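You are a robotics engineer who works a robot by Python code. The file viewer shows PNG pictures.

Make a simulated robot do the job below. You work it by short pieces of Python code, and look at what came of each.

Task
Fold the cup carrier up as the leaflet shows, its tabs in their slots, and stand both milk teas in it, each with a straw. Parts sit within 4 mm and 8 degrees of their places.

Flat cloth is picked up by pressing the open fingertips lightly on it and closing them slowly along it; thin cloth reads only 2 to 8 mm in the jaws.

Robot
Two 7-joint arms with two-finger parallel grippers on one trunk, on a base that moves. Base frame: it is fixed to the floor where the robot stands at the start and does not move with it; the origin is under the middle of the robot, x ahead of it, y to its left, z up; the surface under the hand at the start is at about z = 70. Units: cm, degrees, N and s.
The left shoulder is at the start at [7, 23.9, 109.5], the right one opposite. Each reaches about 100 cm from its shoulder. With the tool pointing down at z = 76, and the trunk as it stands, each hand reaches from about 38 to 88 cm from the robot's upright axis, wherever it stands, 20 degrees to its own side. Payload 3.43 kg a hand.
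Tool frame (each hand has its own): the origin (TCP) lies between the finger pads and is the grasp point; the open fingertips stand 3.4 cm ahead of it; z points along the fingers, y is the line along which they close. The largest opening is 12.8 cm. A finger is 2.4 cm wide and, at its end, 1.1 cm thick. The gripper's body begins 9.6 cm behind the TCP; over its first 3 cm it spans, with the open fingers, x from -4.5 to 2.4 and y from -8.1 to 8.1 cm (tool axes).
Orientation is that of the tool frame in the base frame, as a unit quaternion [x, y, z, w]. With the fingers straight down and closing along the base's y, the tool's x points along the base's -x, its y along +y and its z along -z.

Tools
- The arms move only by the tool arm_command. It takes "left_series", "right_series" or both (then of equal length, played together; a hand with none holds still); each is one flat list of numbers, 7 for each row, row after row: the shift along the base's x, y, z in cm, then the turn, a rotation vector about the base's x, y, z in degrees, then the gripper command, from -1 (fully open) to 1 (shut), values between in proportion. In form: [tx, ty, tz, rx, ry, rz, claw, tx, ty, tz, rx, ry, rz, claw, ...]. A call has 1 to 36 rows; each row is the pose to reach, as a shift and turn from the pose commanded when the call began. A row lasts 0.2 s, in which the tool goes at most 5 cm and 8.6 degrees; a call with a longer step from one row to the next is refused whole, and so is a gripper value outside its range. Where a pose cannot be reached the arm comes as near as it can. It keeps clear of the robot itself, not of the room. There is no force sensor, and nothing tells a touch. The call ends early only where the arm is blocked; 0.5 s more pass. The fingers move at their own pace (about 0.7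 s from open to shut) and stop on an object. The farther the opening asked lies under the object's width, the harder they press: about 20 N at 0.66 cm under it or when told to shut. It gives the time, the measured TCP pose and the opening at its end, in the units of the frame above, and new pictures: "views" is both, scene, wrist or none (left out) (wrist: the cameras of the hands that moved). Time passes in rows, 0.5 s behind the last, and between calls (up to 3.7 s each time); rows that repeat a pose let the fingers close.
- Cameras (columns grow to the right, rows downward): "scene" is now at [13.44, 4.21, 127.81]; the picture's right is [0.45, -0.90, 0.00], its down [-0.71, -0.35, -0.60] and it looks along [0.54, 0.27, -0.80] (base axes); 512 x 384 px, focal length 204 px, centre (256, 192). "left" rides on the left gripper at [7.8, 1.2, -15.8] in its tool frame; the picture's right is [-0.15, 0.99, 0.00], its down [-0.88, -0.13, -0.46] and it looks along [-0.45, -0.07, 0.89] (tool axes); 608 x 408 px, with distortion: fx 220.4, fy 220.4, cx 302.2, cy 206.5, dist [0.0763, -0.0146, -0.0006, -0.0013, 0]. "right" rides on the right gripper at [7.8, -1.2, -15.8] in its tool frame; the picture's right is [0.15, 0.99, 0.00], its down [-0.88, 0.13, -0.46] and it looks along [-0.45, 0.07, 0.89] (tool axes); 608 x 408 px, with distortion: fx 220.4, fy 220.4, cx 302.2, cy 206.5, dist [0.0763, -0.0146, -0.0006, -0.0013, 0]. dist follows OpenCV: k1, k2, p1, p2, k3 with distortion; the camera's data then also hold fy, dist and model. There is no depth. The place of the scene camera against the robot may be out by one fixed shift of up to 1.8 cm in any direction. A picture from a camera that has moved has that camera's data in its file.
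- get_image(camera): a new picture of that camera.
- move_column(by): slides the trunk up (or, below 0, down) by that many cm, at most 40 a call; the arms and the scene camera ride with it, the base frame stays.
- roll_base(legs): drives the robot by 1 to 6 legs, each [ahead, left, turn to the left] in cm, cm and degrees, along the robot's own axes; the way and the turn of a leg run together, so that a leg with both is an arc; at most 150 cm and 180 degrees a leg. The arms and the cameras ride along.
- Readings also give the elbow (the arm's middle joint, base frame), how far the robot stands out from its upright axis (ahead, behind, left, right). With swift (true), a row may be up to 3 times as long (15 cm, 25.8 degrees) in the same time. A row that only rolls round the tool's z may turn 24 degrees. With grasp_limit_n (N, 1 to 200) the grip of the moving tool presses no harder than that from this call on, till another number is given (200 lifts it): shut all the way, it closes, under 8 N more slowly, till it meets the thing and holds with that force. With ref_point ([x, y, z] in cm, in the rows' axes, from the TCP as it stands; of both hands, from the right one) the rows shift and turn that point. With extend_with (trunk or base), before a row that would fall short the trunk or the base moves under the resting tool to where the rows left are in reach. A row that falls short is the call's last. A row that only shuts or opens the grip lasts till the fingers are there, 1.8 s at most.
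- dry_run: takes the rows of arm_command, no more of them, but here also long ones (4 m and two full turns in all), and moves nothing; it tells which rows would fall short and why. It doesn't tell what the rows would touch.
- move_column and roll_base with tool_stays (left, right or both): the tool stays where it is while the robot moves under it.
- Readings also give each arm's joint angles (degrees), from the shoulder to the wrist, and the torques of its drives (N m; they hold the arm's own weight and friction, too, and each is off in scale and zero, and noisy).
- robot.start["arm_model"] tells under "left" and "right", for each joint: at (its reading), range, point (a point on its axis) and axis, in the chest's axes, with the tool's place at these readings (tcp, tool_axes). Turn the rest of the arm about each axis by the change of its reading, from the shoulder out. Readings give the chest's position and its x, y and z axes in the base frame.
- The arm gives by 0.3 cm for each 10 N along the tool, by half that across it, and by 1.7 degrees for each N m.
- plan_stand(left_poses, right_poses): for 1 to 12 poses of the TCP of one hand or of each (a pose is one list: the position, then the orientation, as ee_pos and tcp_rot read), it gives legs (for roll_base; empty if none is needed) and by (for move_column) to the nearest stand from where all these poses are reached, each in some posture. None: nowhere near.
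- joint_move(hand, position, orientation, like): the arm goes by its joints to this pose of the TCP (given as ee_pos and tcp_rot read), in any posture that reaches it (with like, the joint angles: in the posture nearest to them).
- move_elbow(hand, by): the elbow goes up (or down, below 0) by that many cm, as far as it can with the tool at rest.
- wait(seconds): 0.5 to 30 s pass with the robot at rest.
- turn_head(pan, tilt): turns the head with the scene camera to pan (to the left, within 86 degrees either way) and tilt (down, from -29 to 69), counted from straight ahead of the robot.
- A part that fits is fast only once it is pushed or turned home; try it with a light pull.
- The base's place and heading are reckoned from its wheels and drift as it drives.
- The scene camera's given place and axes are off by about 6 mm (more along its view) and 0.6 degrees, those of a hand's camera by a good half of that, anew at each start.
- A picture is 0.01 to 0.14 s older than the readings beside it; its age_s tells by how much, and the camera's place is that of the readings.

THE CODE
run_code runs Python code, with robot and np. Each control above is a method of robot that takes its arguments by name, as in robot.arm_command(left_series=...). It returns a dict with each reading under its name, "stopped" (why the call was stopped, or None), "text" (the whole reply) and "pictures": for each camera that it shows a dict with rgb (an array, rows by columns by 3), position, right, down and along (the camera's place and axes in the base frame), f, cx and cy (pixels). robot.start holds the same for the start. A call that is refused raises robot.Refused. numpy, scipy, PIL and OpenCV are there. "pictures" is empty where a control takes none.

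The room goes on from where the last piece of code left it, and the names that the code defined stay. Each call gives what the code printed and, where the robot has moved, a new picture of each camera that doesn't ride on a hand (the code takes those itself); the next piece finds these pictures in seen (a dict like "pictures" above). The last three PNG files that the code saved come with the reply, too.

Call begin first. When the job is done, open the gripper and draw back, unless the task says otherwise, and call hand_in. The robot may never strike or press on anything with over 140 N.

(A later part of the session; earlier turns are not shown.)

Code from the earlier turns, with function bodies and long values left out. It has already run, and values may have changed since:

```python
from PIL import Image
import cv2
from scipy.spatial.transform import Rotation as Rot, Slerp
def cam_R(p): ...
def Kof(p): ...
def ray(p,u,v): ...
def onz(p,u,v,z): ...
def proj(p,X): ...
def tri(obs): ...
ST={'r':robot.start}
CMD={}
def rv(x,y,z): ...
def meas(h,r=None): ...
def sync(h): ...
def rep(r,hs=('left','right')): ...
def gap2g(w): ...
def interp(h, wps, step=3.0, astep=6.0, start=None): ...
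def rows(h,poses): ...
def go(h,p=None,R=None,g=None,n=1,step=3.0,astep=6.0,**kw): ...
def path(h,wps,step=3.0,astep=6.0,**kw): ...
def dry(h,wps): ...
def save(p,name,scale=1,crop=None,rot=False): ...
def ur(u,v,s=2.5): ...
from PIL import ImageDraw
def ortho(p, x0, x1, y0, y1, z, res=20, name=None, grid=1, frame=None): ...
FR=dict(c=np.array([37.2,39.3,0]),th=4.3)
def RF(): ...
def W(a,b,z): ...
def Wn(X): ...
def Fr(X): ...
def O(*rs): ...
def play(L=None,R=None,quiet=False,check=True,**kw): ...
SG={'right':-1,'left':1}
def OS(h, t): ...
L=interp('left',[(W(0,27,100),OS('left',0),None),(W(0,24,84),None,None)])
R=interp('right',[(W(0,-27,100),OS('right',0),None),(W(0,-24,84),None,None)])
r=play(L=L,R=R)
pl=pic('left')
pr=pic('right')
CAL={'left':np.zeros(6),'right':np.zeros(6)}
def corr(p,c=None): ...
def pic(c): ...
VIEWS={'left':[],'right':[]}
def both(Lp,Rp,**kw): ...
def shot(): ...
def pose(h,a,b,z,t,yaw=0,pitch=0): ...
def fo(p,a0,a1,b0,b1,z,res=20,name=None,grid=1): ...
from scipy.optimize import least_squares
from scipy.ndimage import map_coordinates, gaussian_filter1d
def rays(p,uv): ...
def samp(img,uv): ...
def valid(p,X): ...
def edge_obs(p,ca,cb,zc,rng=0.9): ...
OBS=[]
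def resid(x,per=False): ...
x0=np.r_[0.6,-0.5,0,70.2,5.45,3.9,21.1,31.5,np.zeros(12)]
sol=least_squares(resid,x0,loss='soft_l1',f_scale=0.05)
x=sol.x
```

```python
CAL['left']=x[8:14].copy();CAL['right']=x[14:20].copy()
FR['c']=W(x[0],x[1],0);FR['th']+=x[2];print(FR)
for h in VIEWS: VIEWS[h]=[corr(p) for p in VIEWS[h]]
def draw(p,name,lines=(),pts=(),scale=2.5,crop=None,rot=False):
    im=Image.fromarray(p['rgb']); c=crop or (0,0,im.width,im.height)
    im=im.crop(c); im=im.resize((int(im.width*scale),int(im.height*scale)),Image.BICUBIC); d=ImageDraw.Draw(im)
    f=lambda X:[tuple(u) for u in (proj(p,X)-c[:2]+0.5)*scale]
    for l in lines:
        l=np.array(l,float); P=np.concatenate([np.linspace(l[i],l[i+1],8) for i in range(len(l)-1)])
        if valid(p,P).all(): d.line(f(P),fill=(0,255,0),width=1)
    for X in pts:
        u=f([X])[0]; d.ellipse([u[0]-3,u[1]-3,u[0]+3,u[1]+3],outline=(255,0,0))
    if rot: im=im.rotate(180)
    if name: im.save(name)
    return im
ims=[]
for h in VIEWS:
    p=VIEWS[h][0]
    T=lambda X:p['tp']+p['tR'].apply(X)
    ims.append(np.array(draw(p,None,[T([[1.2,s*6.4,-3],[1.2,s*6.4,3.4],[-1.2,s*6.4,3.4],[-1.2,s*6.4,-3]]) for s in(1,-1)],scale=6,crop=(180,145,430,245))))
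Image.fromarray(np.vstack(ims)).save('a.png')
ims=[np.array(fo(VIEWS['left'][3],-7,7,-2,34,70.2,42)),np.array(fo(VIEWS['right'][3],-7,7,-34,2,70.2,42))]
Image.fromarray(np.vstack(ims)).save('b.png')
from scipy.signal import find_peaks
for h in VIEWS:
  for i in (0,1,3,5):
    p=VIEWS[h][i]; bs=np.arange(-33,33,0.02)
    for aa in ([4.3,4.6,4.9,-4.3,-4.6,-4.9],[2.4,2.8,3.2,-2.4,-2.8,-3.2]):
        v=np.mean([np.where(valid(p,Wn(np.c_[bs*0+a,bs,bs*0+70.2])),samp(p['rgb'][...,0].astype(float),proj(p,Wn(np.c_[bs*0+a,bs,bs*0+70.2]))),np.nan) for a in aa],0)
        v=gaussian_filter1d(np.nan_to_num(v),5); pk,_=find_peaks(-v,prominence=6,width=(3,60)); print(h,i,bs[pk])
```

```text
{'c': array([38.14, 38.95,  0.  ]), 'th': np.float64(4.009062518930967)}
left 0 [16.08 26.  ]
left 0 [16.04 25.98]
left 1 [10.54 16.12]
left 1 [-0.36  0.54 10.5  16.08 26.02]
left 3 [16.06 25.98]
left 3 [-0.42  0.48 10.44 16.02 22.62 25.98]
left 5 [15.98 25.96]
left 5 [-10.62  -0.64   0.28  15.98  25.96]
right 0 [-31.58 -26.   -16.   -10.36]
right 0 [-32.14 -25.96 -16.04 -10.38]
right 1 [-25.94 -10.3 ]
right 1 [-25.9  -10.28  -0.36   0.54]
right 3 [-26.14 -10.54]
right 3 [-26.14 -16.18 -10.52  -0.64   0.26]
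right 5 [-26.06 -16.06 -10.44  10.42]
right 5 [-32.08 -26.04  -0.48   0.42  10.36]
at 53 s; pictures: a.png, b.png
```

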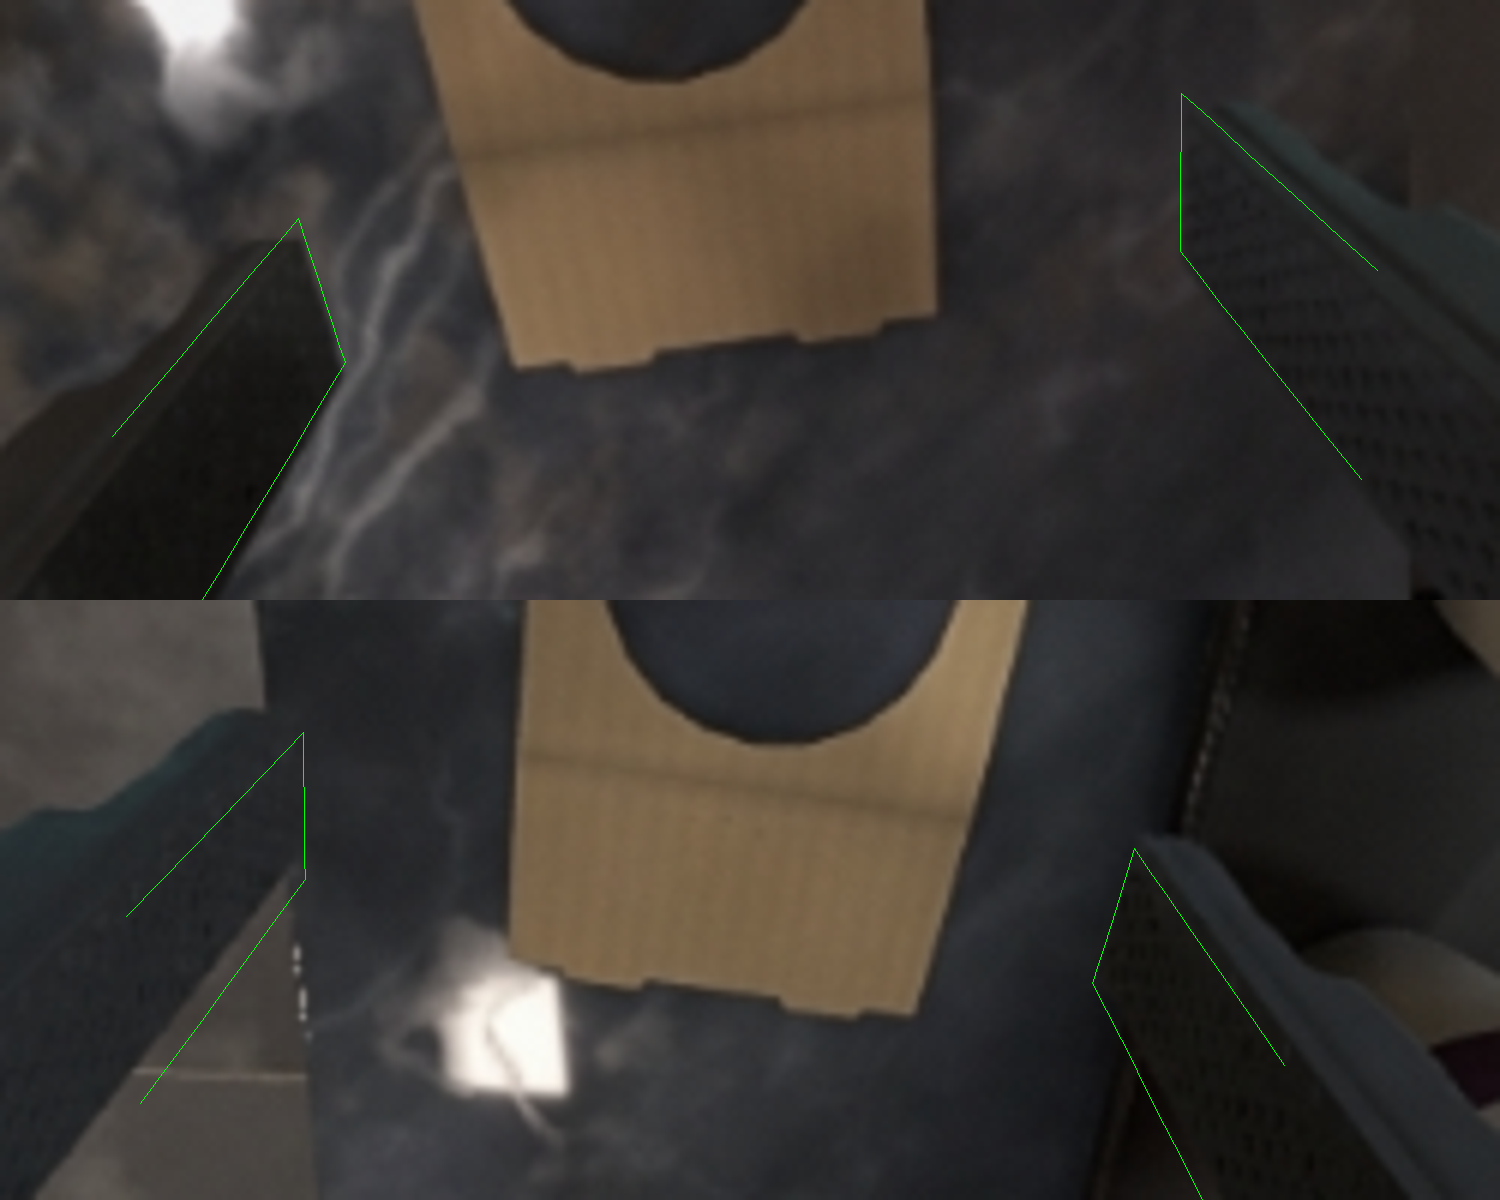

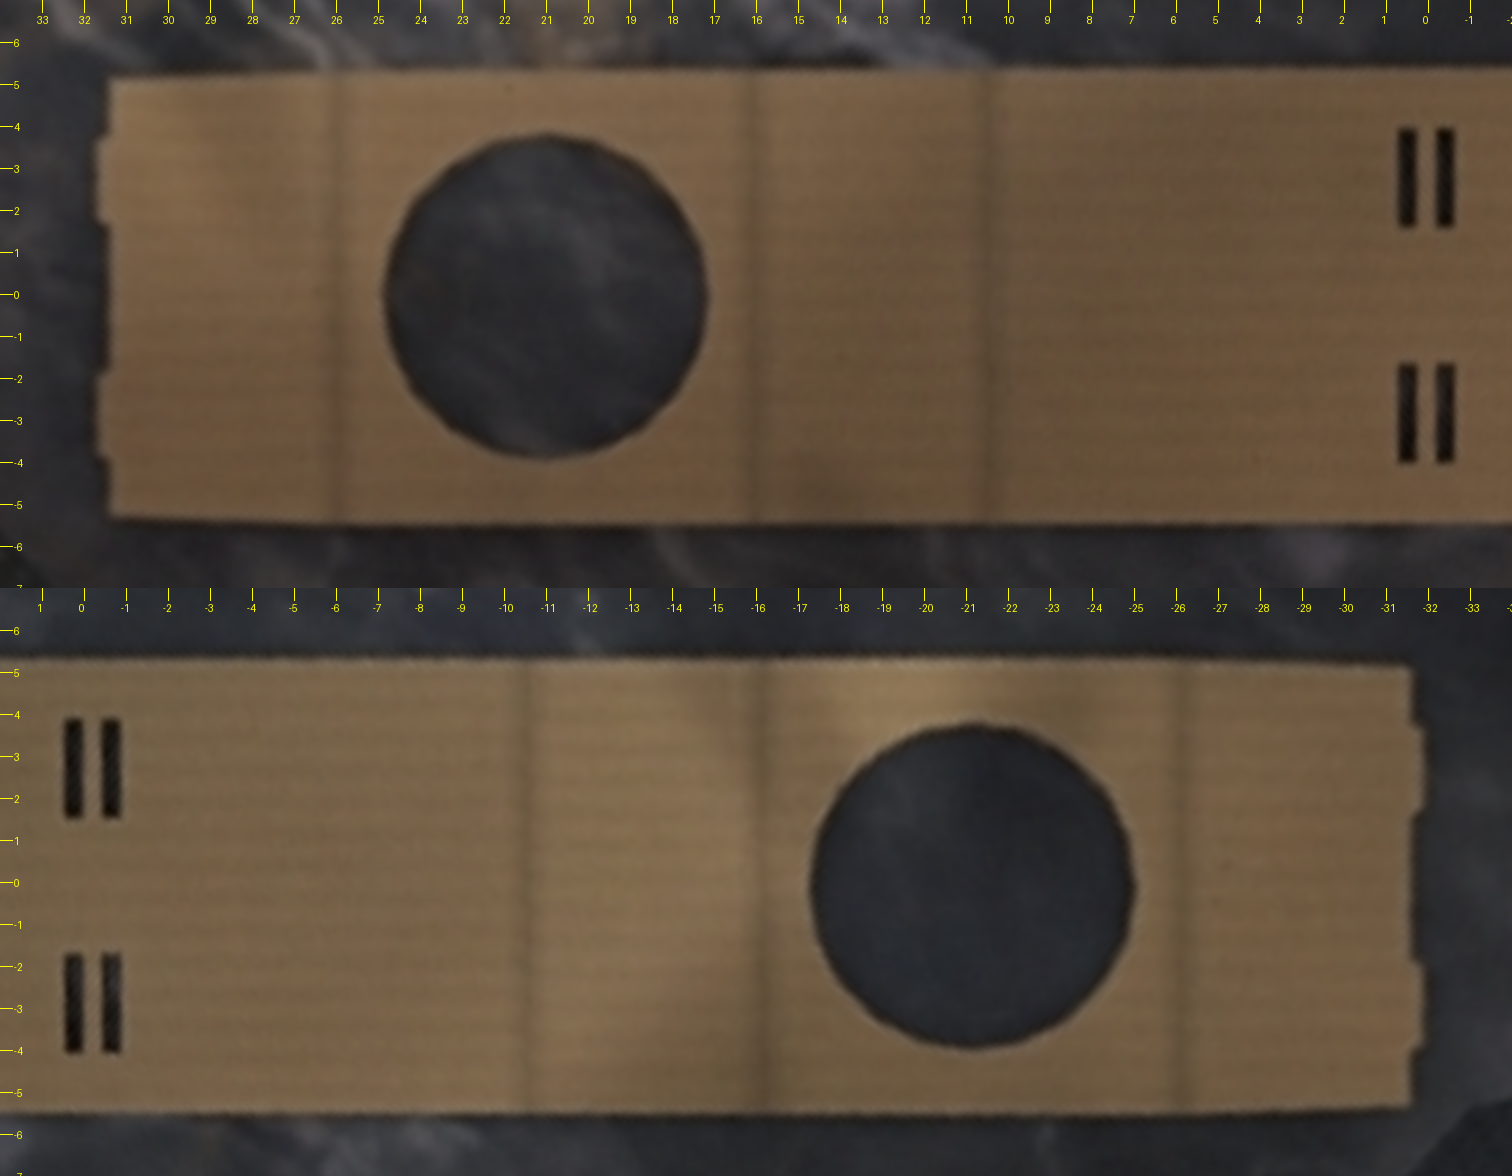

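```python
TIP={'left':[((1.2,-6.4),(302,238)),((-1.2,-6.4),(343,363)),((1.2,6.4),(1184,110)),((-1.2,6.4),(1183,258))],
     'right':[((1.2,-6.4),(300,718-600)),((-1.2,-6.4),(301,866-600)),((1.2,6.4),(1132,838-600)),((-1.2,6.4),(1094,980-600))]}
def resid2(x):
    e=[resid(x[:20])]
    for h,c in (('left',x[8:14]),('right',x[14:20])):
        p=corr(VIEWS[h][0],c)
        for (tx,ty),(u,v) in TIP[h]:
            e.append(0.1*(proj(p,p['tp']+p['tR'].apply([tx*x[20],ty,3.4]))[0]-[u/6+180-.5,v/6+145-.5])*4)
    return np.concatenate(e)
x0=np.r_[0,0,0,x[3:],1.0]
sol2=least_squares(resid2,x0,loss='soft_l1',f_scale=0.1); x2=sol2.x
print(x2[:8],x2[8:14],x2[14:]); print([round(float(np.median(np.abs(e))),3) for e in resid(x2[:20],True)]); print(resid2(x2)[-16:]/0.4)
def fine(h,p,R,g=None,it=2):
    go(h,p,R,g,quiet=True)
    for i in range(it):
        sync(h); r=go(h,p,R,g,n=2,quiet=True)
    rep(r,[h]); return r
fine('right',W(0,-29.5,75),OS('right',0))
for z in [74.2,73.8,73.6,73.4,73.2]:
    r=go('right',W(0,-29.5,z),n=2); print(r['right_joint torques'])
pr=pic('right'); save(pr,'a.png',2.5)
```

```text
[ 0.01 -0.01  0.06 70.17  5.42  3.87 21.   31.43] [-0.27 -0.1   0.79  0.25 -0.32 -0.16] [ 0.26  0.49  0.11  0.1  -0.69  0.15  0.95]
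[0.037, 0.03, 0.047, 0.046, 0.026, 0.053, 0.036, 0.013, 0.024, 0.058, 0.106, 0.018, 0.057, 0.066]
[-0.37 -2.04  0.17 -0.03 -0.16 -1.29 -0.34 -0.95  0.14  2.48  0.25  1.07  0.14  2.   -0.16 -0.35]
right pos [40.19  9.41 75.19] err [-0.01 -0.11  0.19] roterr [ 0.25 -0.23 -0.04] gap 12.8 q [  60   50  -85  102 -113   77  -35]
right pos [40.23  9.37 74.24] err [ 0.03 -0.15  0.04] roterr [ 0.33 -0.15 -0.04] gap 12.8 q [  61   49  -87  102 -113   75  -35]
[23.66, 5.53, 11.34, 2.95, 0.1, -0.13, -0.29]
right pos [40.08  9.3  73.67] err [-0.12 -0.22 -0.13] roterr [ 0.17 -0.16 -0.04] gap 12.8 q [  61   49  -87  101 -113   75  -35]
[23.26, 3.73, 11.43, 2.23, 0.05, -0.09, -0.26]
right pos [40.17  9.31 73.5 ] err [-0.03 -0.21 -0.1 ] roterr [ 0.17 -0.16 -0.04] gap 12.8 q [  60   49  -87  101 -113   75  -35]
[23.36, 4.17, 11.32, 2.14, 0.28, -0.18, -0.3]
right pos [40.2   9.3  73.52] err [ 0.   -0.22  0.12] roterr [ 0.33 -0.15 -0.04] gap 12.8 q [  60   49  -87  101 -113   75  -35]
[23.96, 3.94, 11.19, 2.42, 0.03, -0.06, -0.28]
right pos [40.19  9.34 73.49] err [-0.01 -0.18  0.29] roterr [ 0.25 -0.07  0.04] gap 12.79 q [  60   49  -87  101 -113   75  -35]
[22.74, 3.94, 9.15, 2.38, 0.39, -0.19, -0.23]
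at 59 s; pictures: scene, a.png
```

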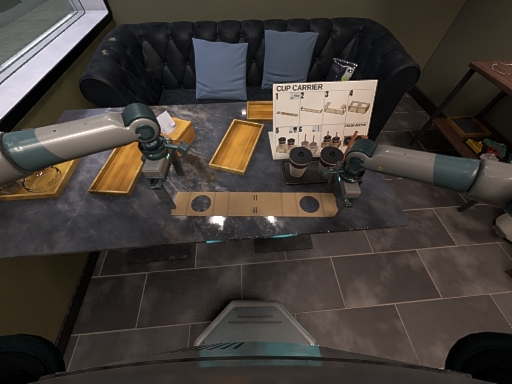

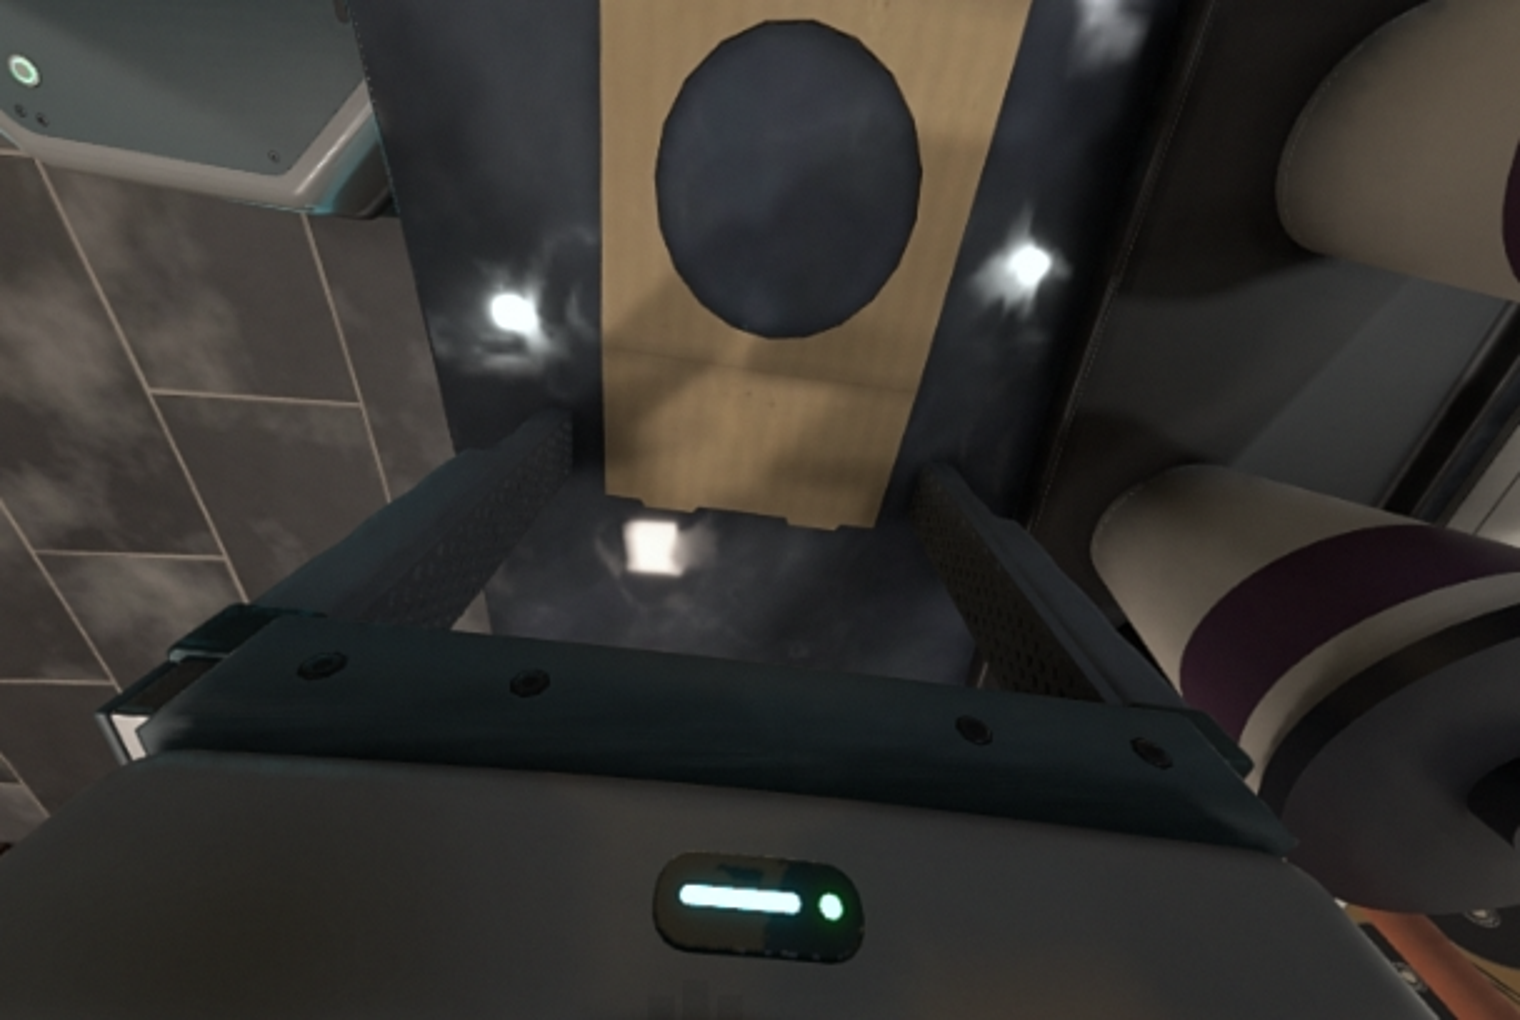

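```python
CAL['left']=(x[8:14]+x2[8:14])/2;CAL['right']=(x[14:20]+x2[14:20])/2
go('right',W(0,-29.4,73.48),n=2)
go('right',g=gap2g(11.0),n=3)
r=go('right',g=gap2g(9.6),n=5,grasp_limit_n=20)
print(r['text'])
pr=pic('right'); save(pr,'a.png',2.5)
```

```text
right pos [40.09  9.65 73.5 ] err [-0.1   0.03  0.02] roterr [ 0.25 -0.07  0.04] gap 12.8 q [  60   49  -87  101 -113   75  -35]
right pos [40.06  9.62 73.54] err [-0.13 -0.    0.06] roterr [ 0.17 -0.32 -0.04] gap 11.03 q [  60   49  -87  101 -114   75  -35]
right pos [40.1   9.6  73.53] err [-0.09 -0.02  0.05] roterr [ 0.08 -0.08  0.13] gap 10.43 q [  60   49  -87  101 -113   75  -35]
clock: 62.2
left_ee_pos: [35.03, 65.28, 84.08]
left_tcp_rot: [0.734, -0.679, -0.003, -0.001]
left_finger_gap: 12.81
left_joint angles: [67.0, 49.2, -81.3, 110.7, 72.7, -87.1, 150.7]
left_joint torques: [21.36, 4.23, 8.42, 1.81, 0.02, -0.06, 0.05]
left_elbow: [13.44, 91.39, 110.75]
right_ee_pos: [40.1, 9.6, 73.53]
right_tcp_rot: [0.681, 0.732, 0.001, 0.0]
right_finger_gap: 10.43
right_joint angles: [60.4, 48.9, -86.8, 100.9, -113.4, 74.8, -34.9]
right_joint torques: [24.94, 3.85, 11.64, 1.8, 0.3, 0.1, -0.36]
right_elbow: [20.72, -16.54, 107.0]
right joints allow a turn about the tool's z of: [240.0, -140.0]
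trunk travel left (down, up): [-70.3, 23.7]
robot x, y, heading: [-17.12, 34.48, 4.4]
stands out: [62.8, 29.9, 61.8, 61.6]
chest position: [-16.83, 34.53, 122.14]
chest axes: [[0.9968, 0.0796, -0.0039], [-0.0796, 0.9968, 0.0001], [0.0039, 0.0002, 1.0]]
head pan, tilt: [0.0, 55.1]
at 62 s; pictures: scene, a.png
```

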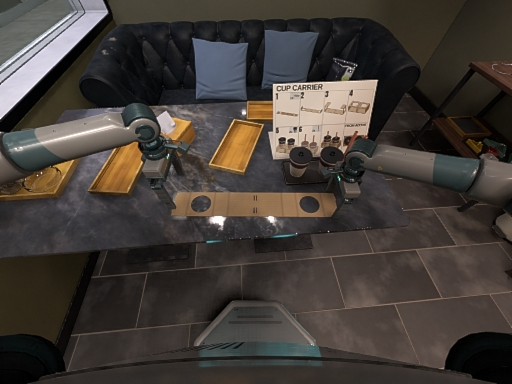

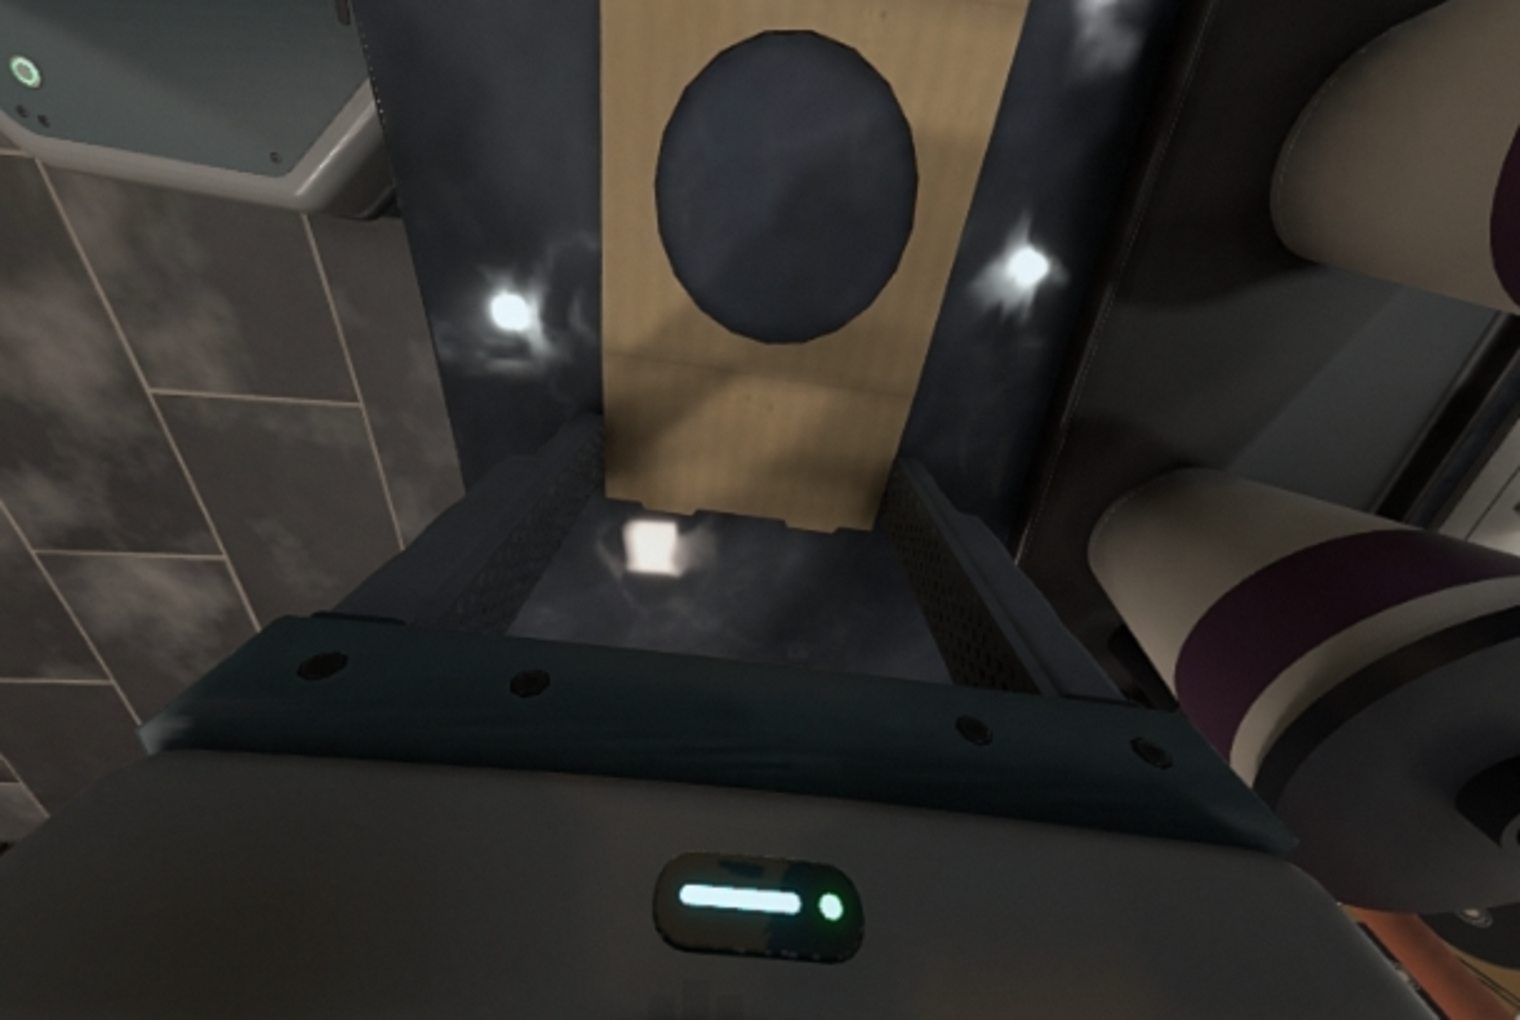

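```python
ZH=70.25
def arc(h,hb,hz,ang,step=4.0,start=None,g=None):
    # rotate hand about the crease line at |b|=hb, height hz; ang>0 folds up/inward
    s=SG[h]; st=start or CMD[h]; c=W(0,s*hb,hz); ax=RF().apply([s,0,0]); n=max(1,int(np.ceil(abs(ang)/step)))
    out=[]
    for i in range(1,n+1):
        D=Rot.from_rotvec(ax*np.radians(ang*i/n)); out.append((c+D.apply(st['p']-c),D*st['R'],st['g'] if g is None else g))
    return out
def run(h,w,**kw): return play(L=w,**kw) if h=='left' else play(R=w,**kw)
go('left',*pose('left',0,12,80,-55)[:2])
r=run('right',arc('right',26,ZH,30,3))
pr=pic('right'); save(pr,'a.png',2.5); pl=pic('left'); save(pl,'b.png',5,crop=(180,0,430,200),rot=True)
```

```text
left pos [37.2  51.15 80.07] err [-0.1   0.23  0.07] roterr [0.23 0.19 0.19] gap 12.81 q [ 43  46 -64  96 108 -51 113]
right pos [39.9  11.61 74.86] err [-0.15 -0.08  0.11] roterr [-0.01 -0.23  0.16] gap 10.48 q [  66   33  -97   98 -124  102  -19]
at 67 s; pictures: scene, a.png, b.png
```

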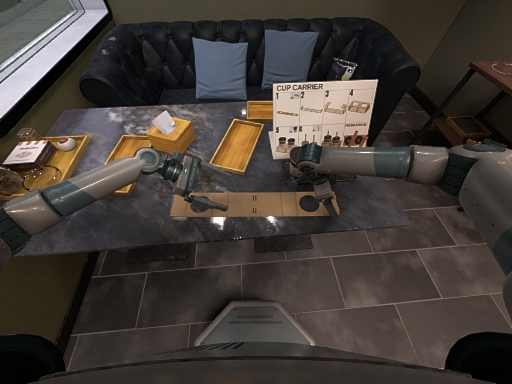

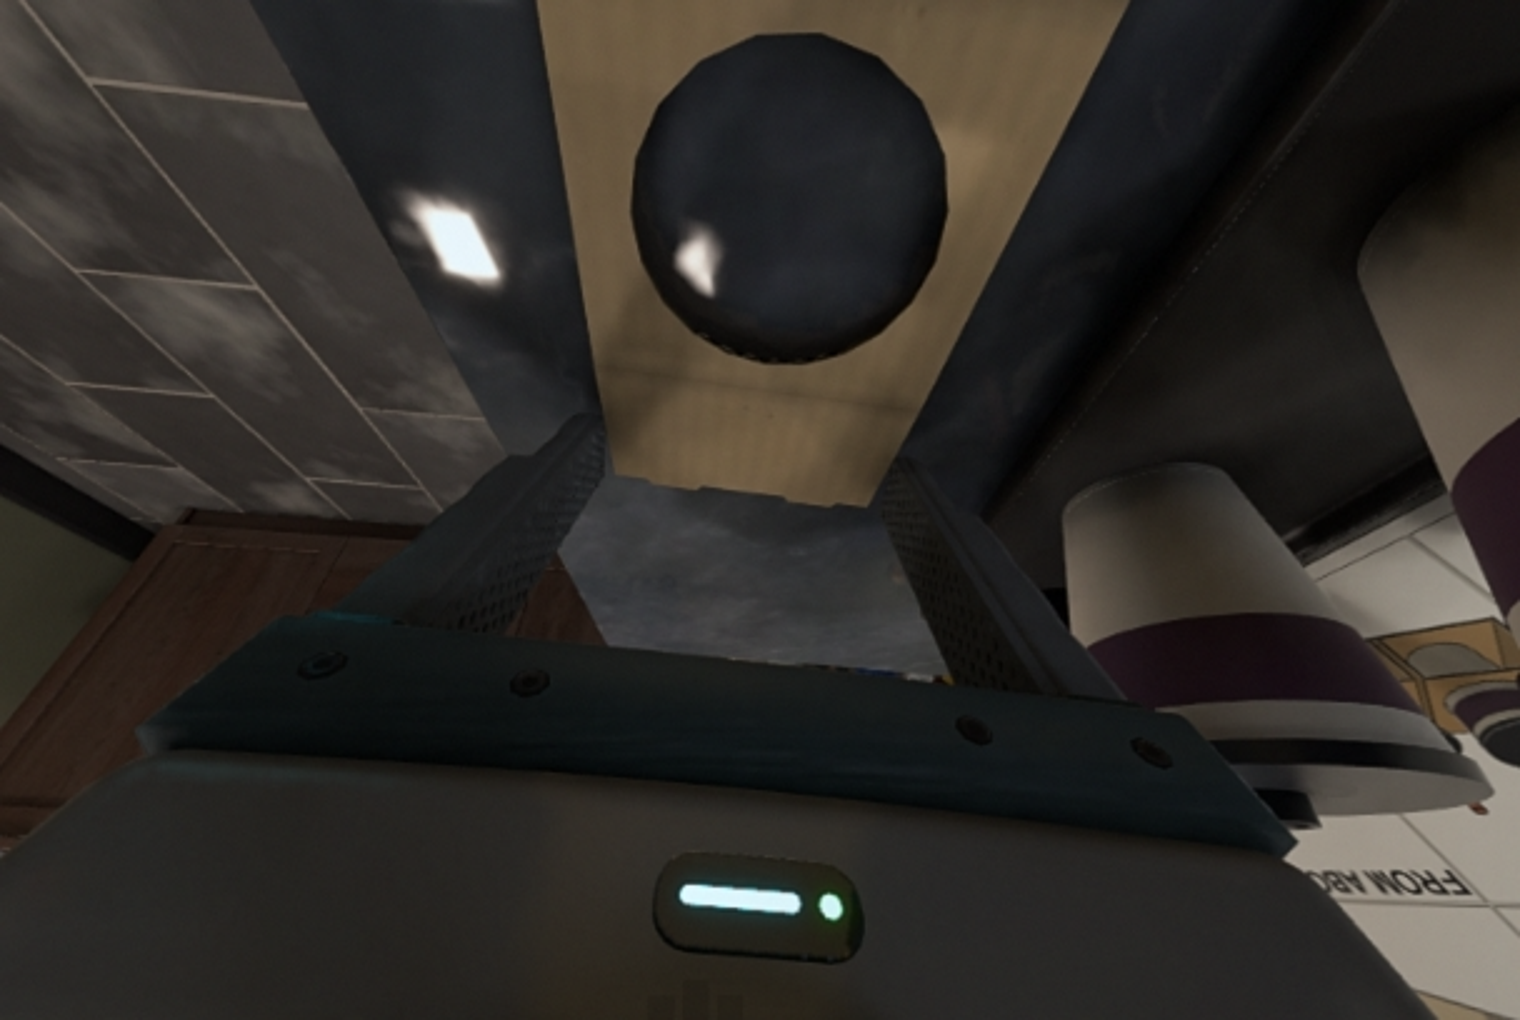

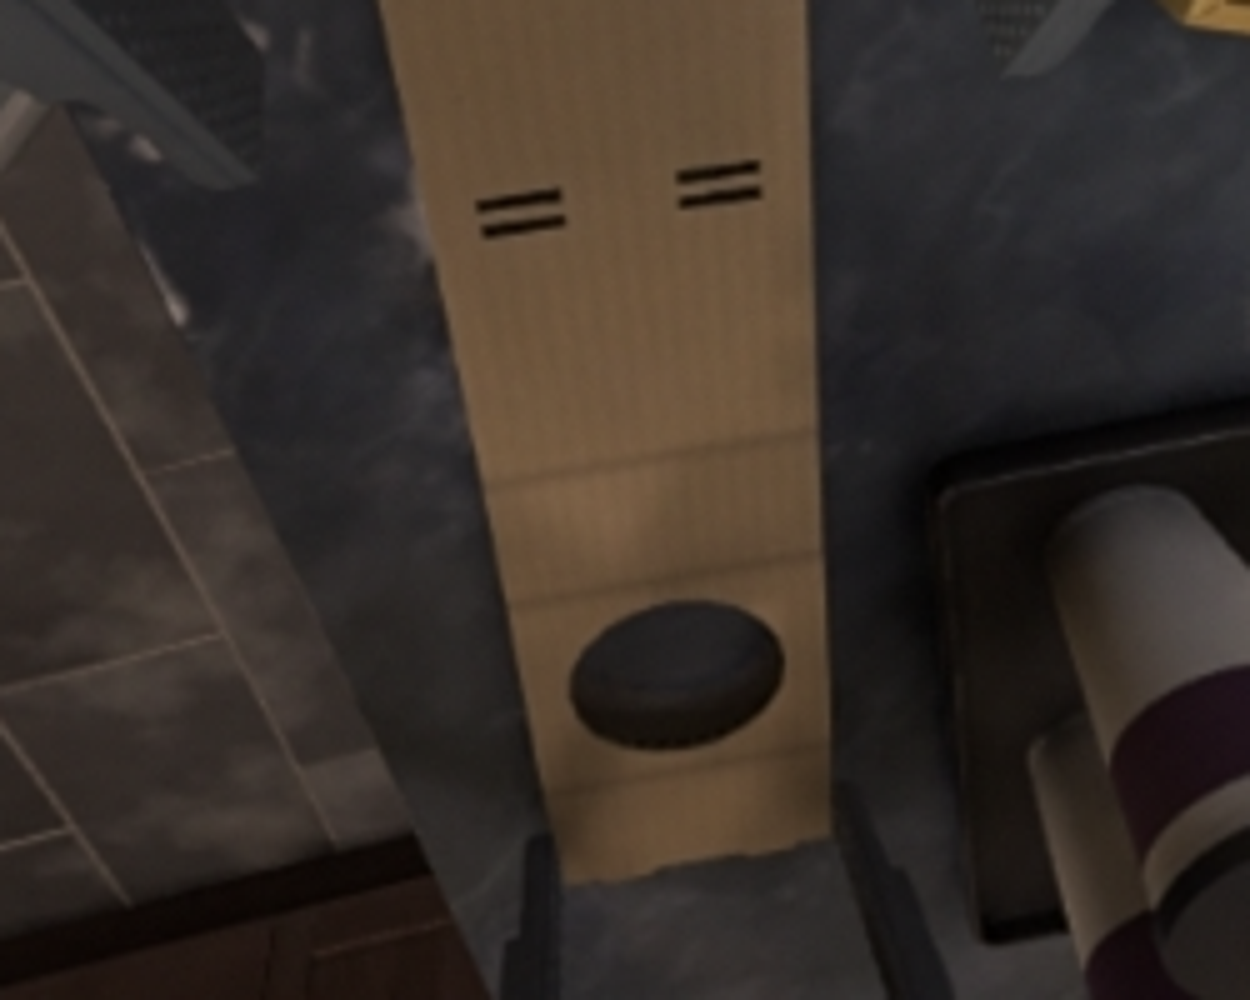

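```python
LB,LW,LT,LF=10.45,5.57,9.98,5.43
def chain(s,ang,b0=0.):
    # ang: crease angles (wall, top, flap); returns joints (b,z)
    P=[np.array([LB,ZH])];t=0
    for a,l in zip(ang,(LW,LT,LF)):
        t+=np.radians(a);P.append(P[-1]+l*np.array([np.cos(t),np.sin(t)]))
    P.append(P[-1]+0.3*np.array([np.cos(t),np.sin(t)]))
    P=np.array(P);P[:,0]=P[:,0]*s+b0; return P
def model(aL=(0,0,0),aR=(0,0,0),b0=0.,a0=0.):
    ls=[]
    for s,ang in ((1,aL),(-1,aR)):
        P=chain(s,ang,b0); w=[5.42,5.42,5.42,5.22]
        for e in (1,-1): ls.append([W(a0+e*5.42,b0,ZH)]+[W(a0+e*w[i],*P[i]) for i in range(4)])
        for i in range(4): ls.append([W(a0+w[i],*P[i]),W(a0-w[i],*P[i])])
        c=(P[1]+P[2])/2;d=(P[2]-P[1])/LT
        ls.append([W(a0+3.88*np.cos(t),*(c+3.88*np.sin(t)*d)) for t in np.linspace(0,2*np.pi,17)])
    return ls
r=run('right',arc('right',26,ZH,-30,3))
go('right',g=-1,n=3)
go('right',W(0,-30.6,75),quiet=True)
def pressp(h,a,b,z,t):
    # TCP such that the lowest fingertip edge is at (a,b,z)
    R=OS(h,t); e=min([R.apply([sx*1.15,0,3.4]) for sx in(1,-1)],key=lambda v:v[2]) if abs(t)>1 else R.apply([0,0,3.4])
    return W(a,b,z)-e,R
go('left',*pressp('left',0,-22.3,76,-52),gap2g(8.2))
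fine('left',*pressp('left',0,-22.3,72,-52),it=1)
pl=pic('left');pr=pic('right')
draw(pl,'a.png',model());draw(pr,'b.png',model())
print(ST['r']['left_elbow'])
```

```text
right pos [40.29  9.33 73.53] err [ 0.1  -0.29  0.05] roterr [ 0.01 -0.16  0.2 ] gap 10.45 q [  60   49  -86  101 -114   75  -35]
right pos [40.23  9.5  73.53] err [ 0.04 -0.12  0.05] roterr [-0.08 -0.08  0.2 ] gap 12.77 q [  60   49  -86  101 -114   75  -35]
left pos [39.52 18.78 78.99] err [-0.04  0.11 -0.01] roterr [ 0.21 -0.07  0.09] gap 8.21 q [ 52  11 -78  84  78 -42 147]
left pos [39.52 18.75 74.95] err [-0.04  0.08 -0.05] roterr [ 0.07 -0.07  0.08] gap 8.21 q [ 49  10 -78  79  79 -40 141]
[20.08, 65.5, 94.5]
at 75 s; pictures: scene, a.png, b.png
```

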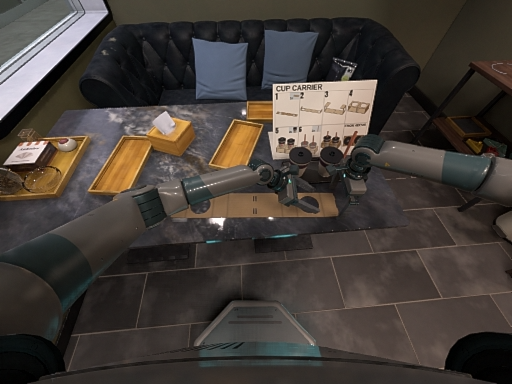

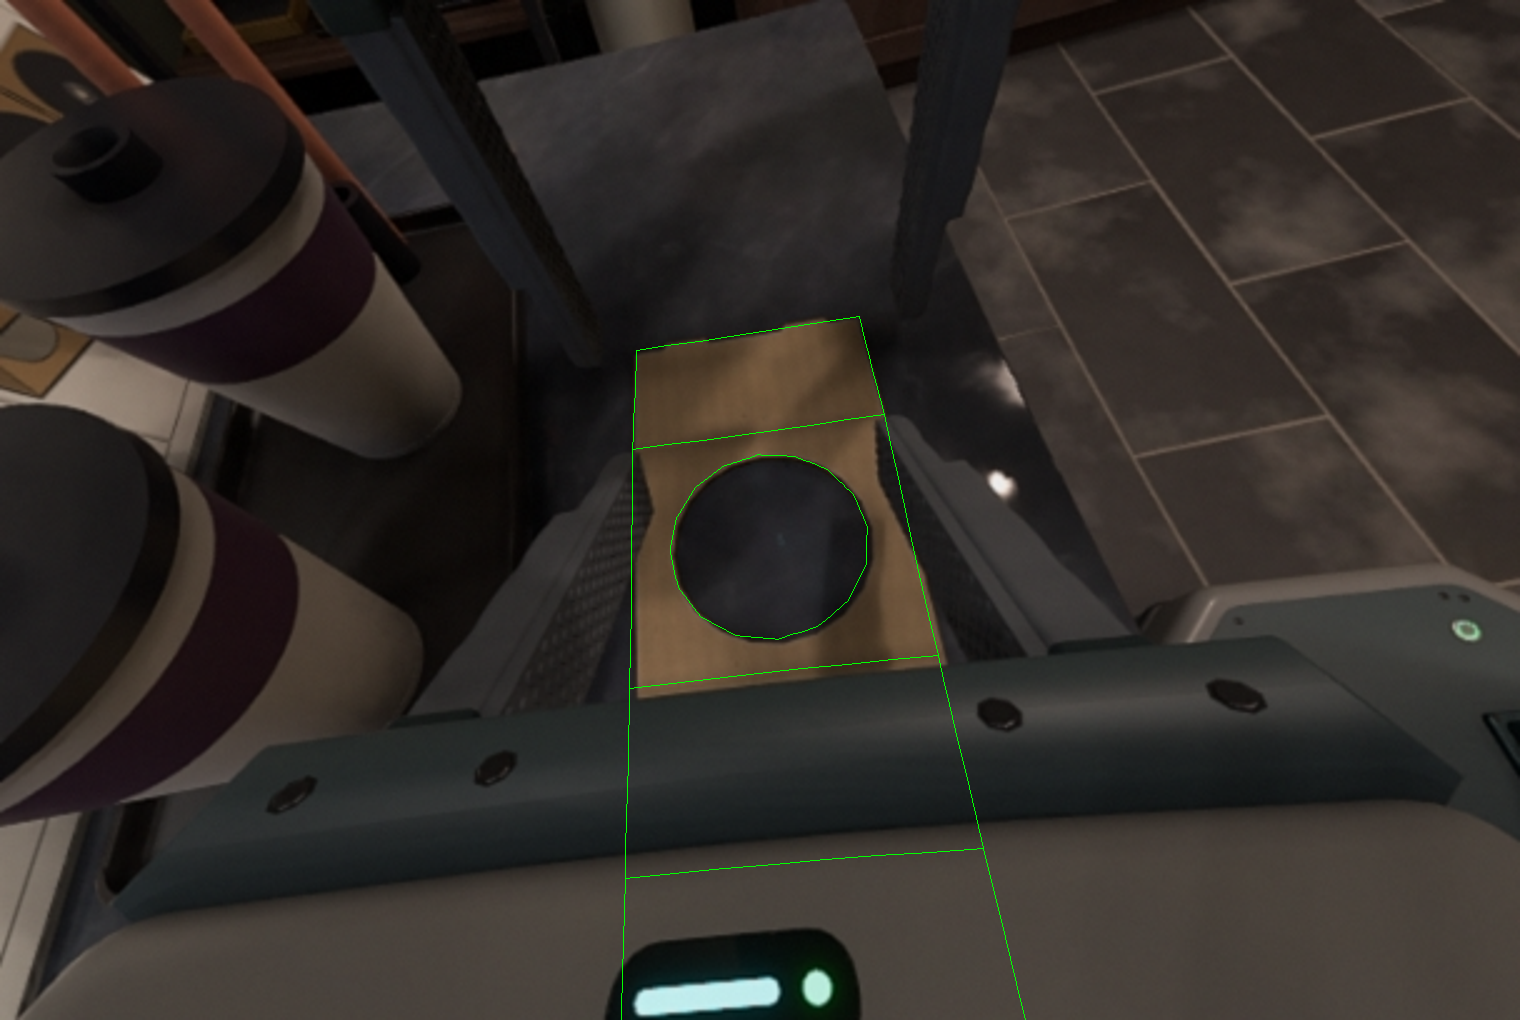

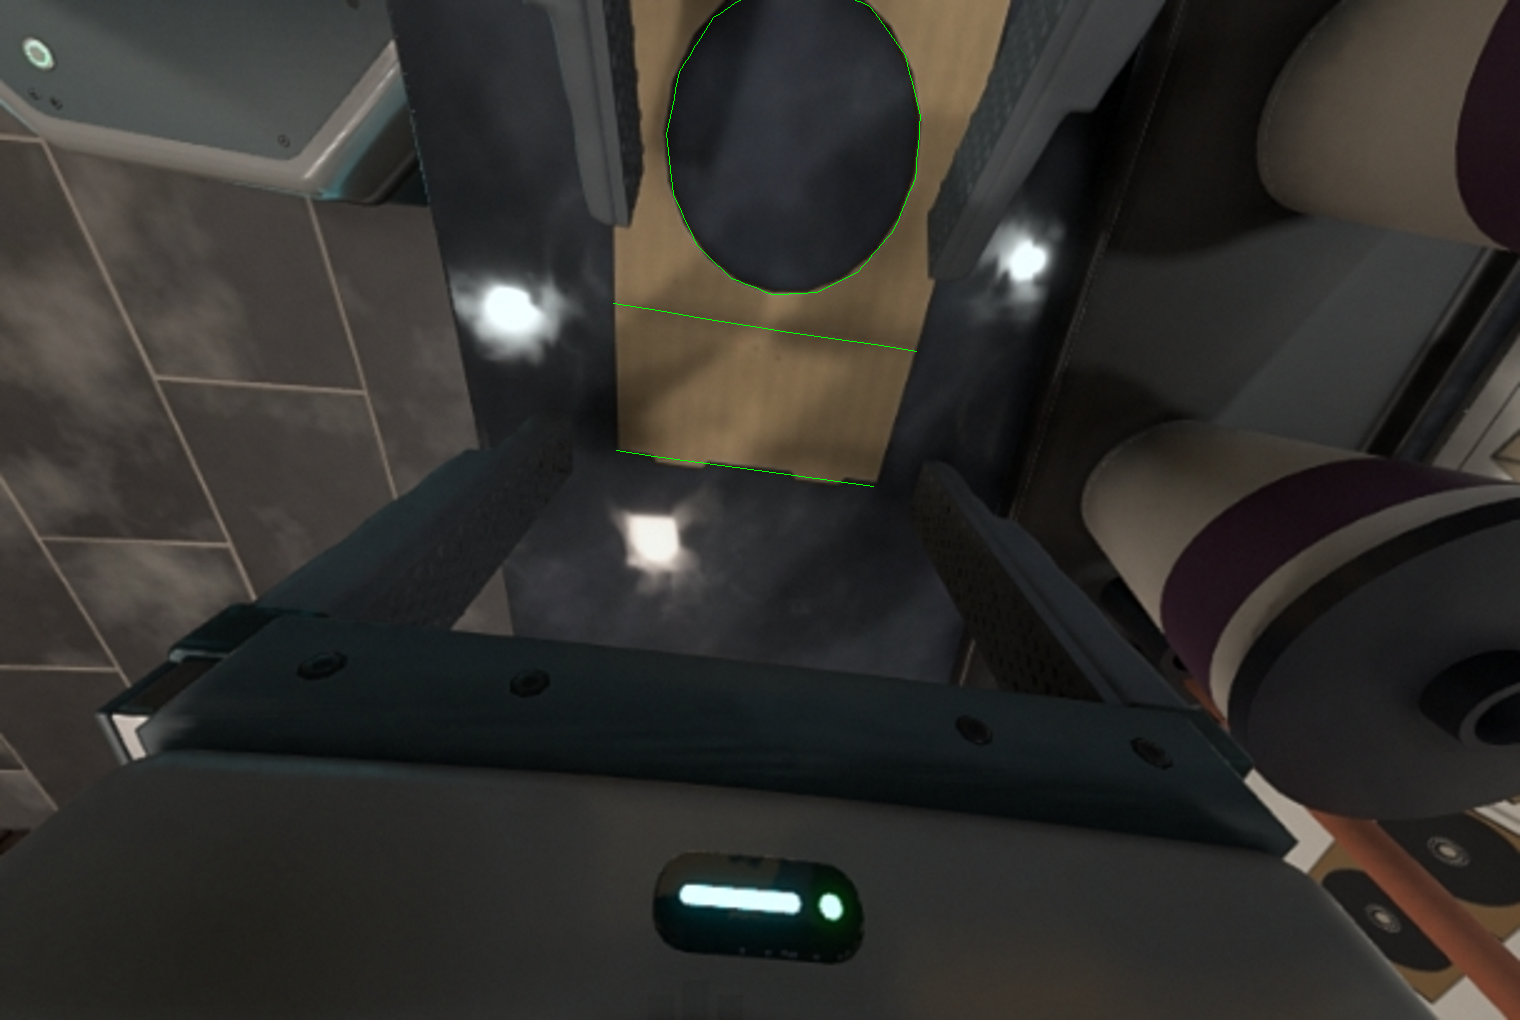

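```python
for z in [70.8,70.5,70.3,70.1]:
    r=go('left',*pressp('left',0,-22.3,z,-52),n=2); print(r['left_joint torques'])
sync('right')
go('right',W(0,-30.5,73.45),OS('right',0),n=3)
go('right',g=gap2g(11.0),n=3)
r=go('right',g=gap2g(9.6),n=5)
pl=pic('left');pr=pic('right')
draw(pl,'a.png',model(),scale=5,crop=(180,80,430,280));draw(pr,'b.png',model(),scale=5,crop=(180,40,430,240))
```

```text
left pos [39.42 18.74 73.78] err [-0.14  0.07 -0.02] roterr [ 0.03  0.03 -0.06] gap 8.21 q [ 48  10 -79  77  81 -39 139]
[22.98, -3.86, 6.6, 5.71, 0.4, 0.64, 0.09]
left pos [39.52 18.86 73.54] err [-0.04  0.19  0.04] roterr [ 0.14 -0.07 -0.09] gap 8.21 q [ 48   9 -79  77  81 -39 138]
[22.36, -4.96, 6.93, 5.69, 0.49, 0.68, -0.01]
left pos [39.6  18.73 73.43] err [0.04 0.06 0.13] roterr [ 0.03  0.03 -0.06] gap 8.21 q [ 48   9 -79  76  81 -39 138]
[22.44, -4.77, 6.86, 5.69, 0.37, 0.57, -0.01]
left pos [39.6  18.73 73.43] err [0.04 0.06 0.33] roterr [-0.04 -0.04 -0.02] gap 8.21 q [ 48   9 -79  76  81 -39 138]
[21.29, -3.96, 5.87, 4.48, 0.12, 0.31, 0.0]
right pos [40.06  8.63 73.44] err [-0.21  0.1  -0.01] roterr [ 0.16  0.01 -0.28] gap 12.76 q [  60   49  -86  100 -113   75  -36]
right pos [40.22  8.66 73.39] err [-0.05  0.13 -0.06] roterr [ 0.08  0.08 -0.28] gap 10.92 q [  60   49  -86  100 -113   75  -36]
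right pos [40.23  8.64 73.4 ] err [-0.04  0.11 -0.05] roterr [-0.    0.   -0.44] gap 10.42 q [  60   49  -86  100 -113   75  -36]
at 83 s; pictures: scene, a.png, b.png
```

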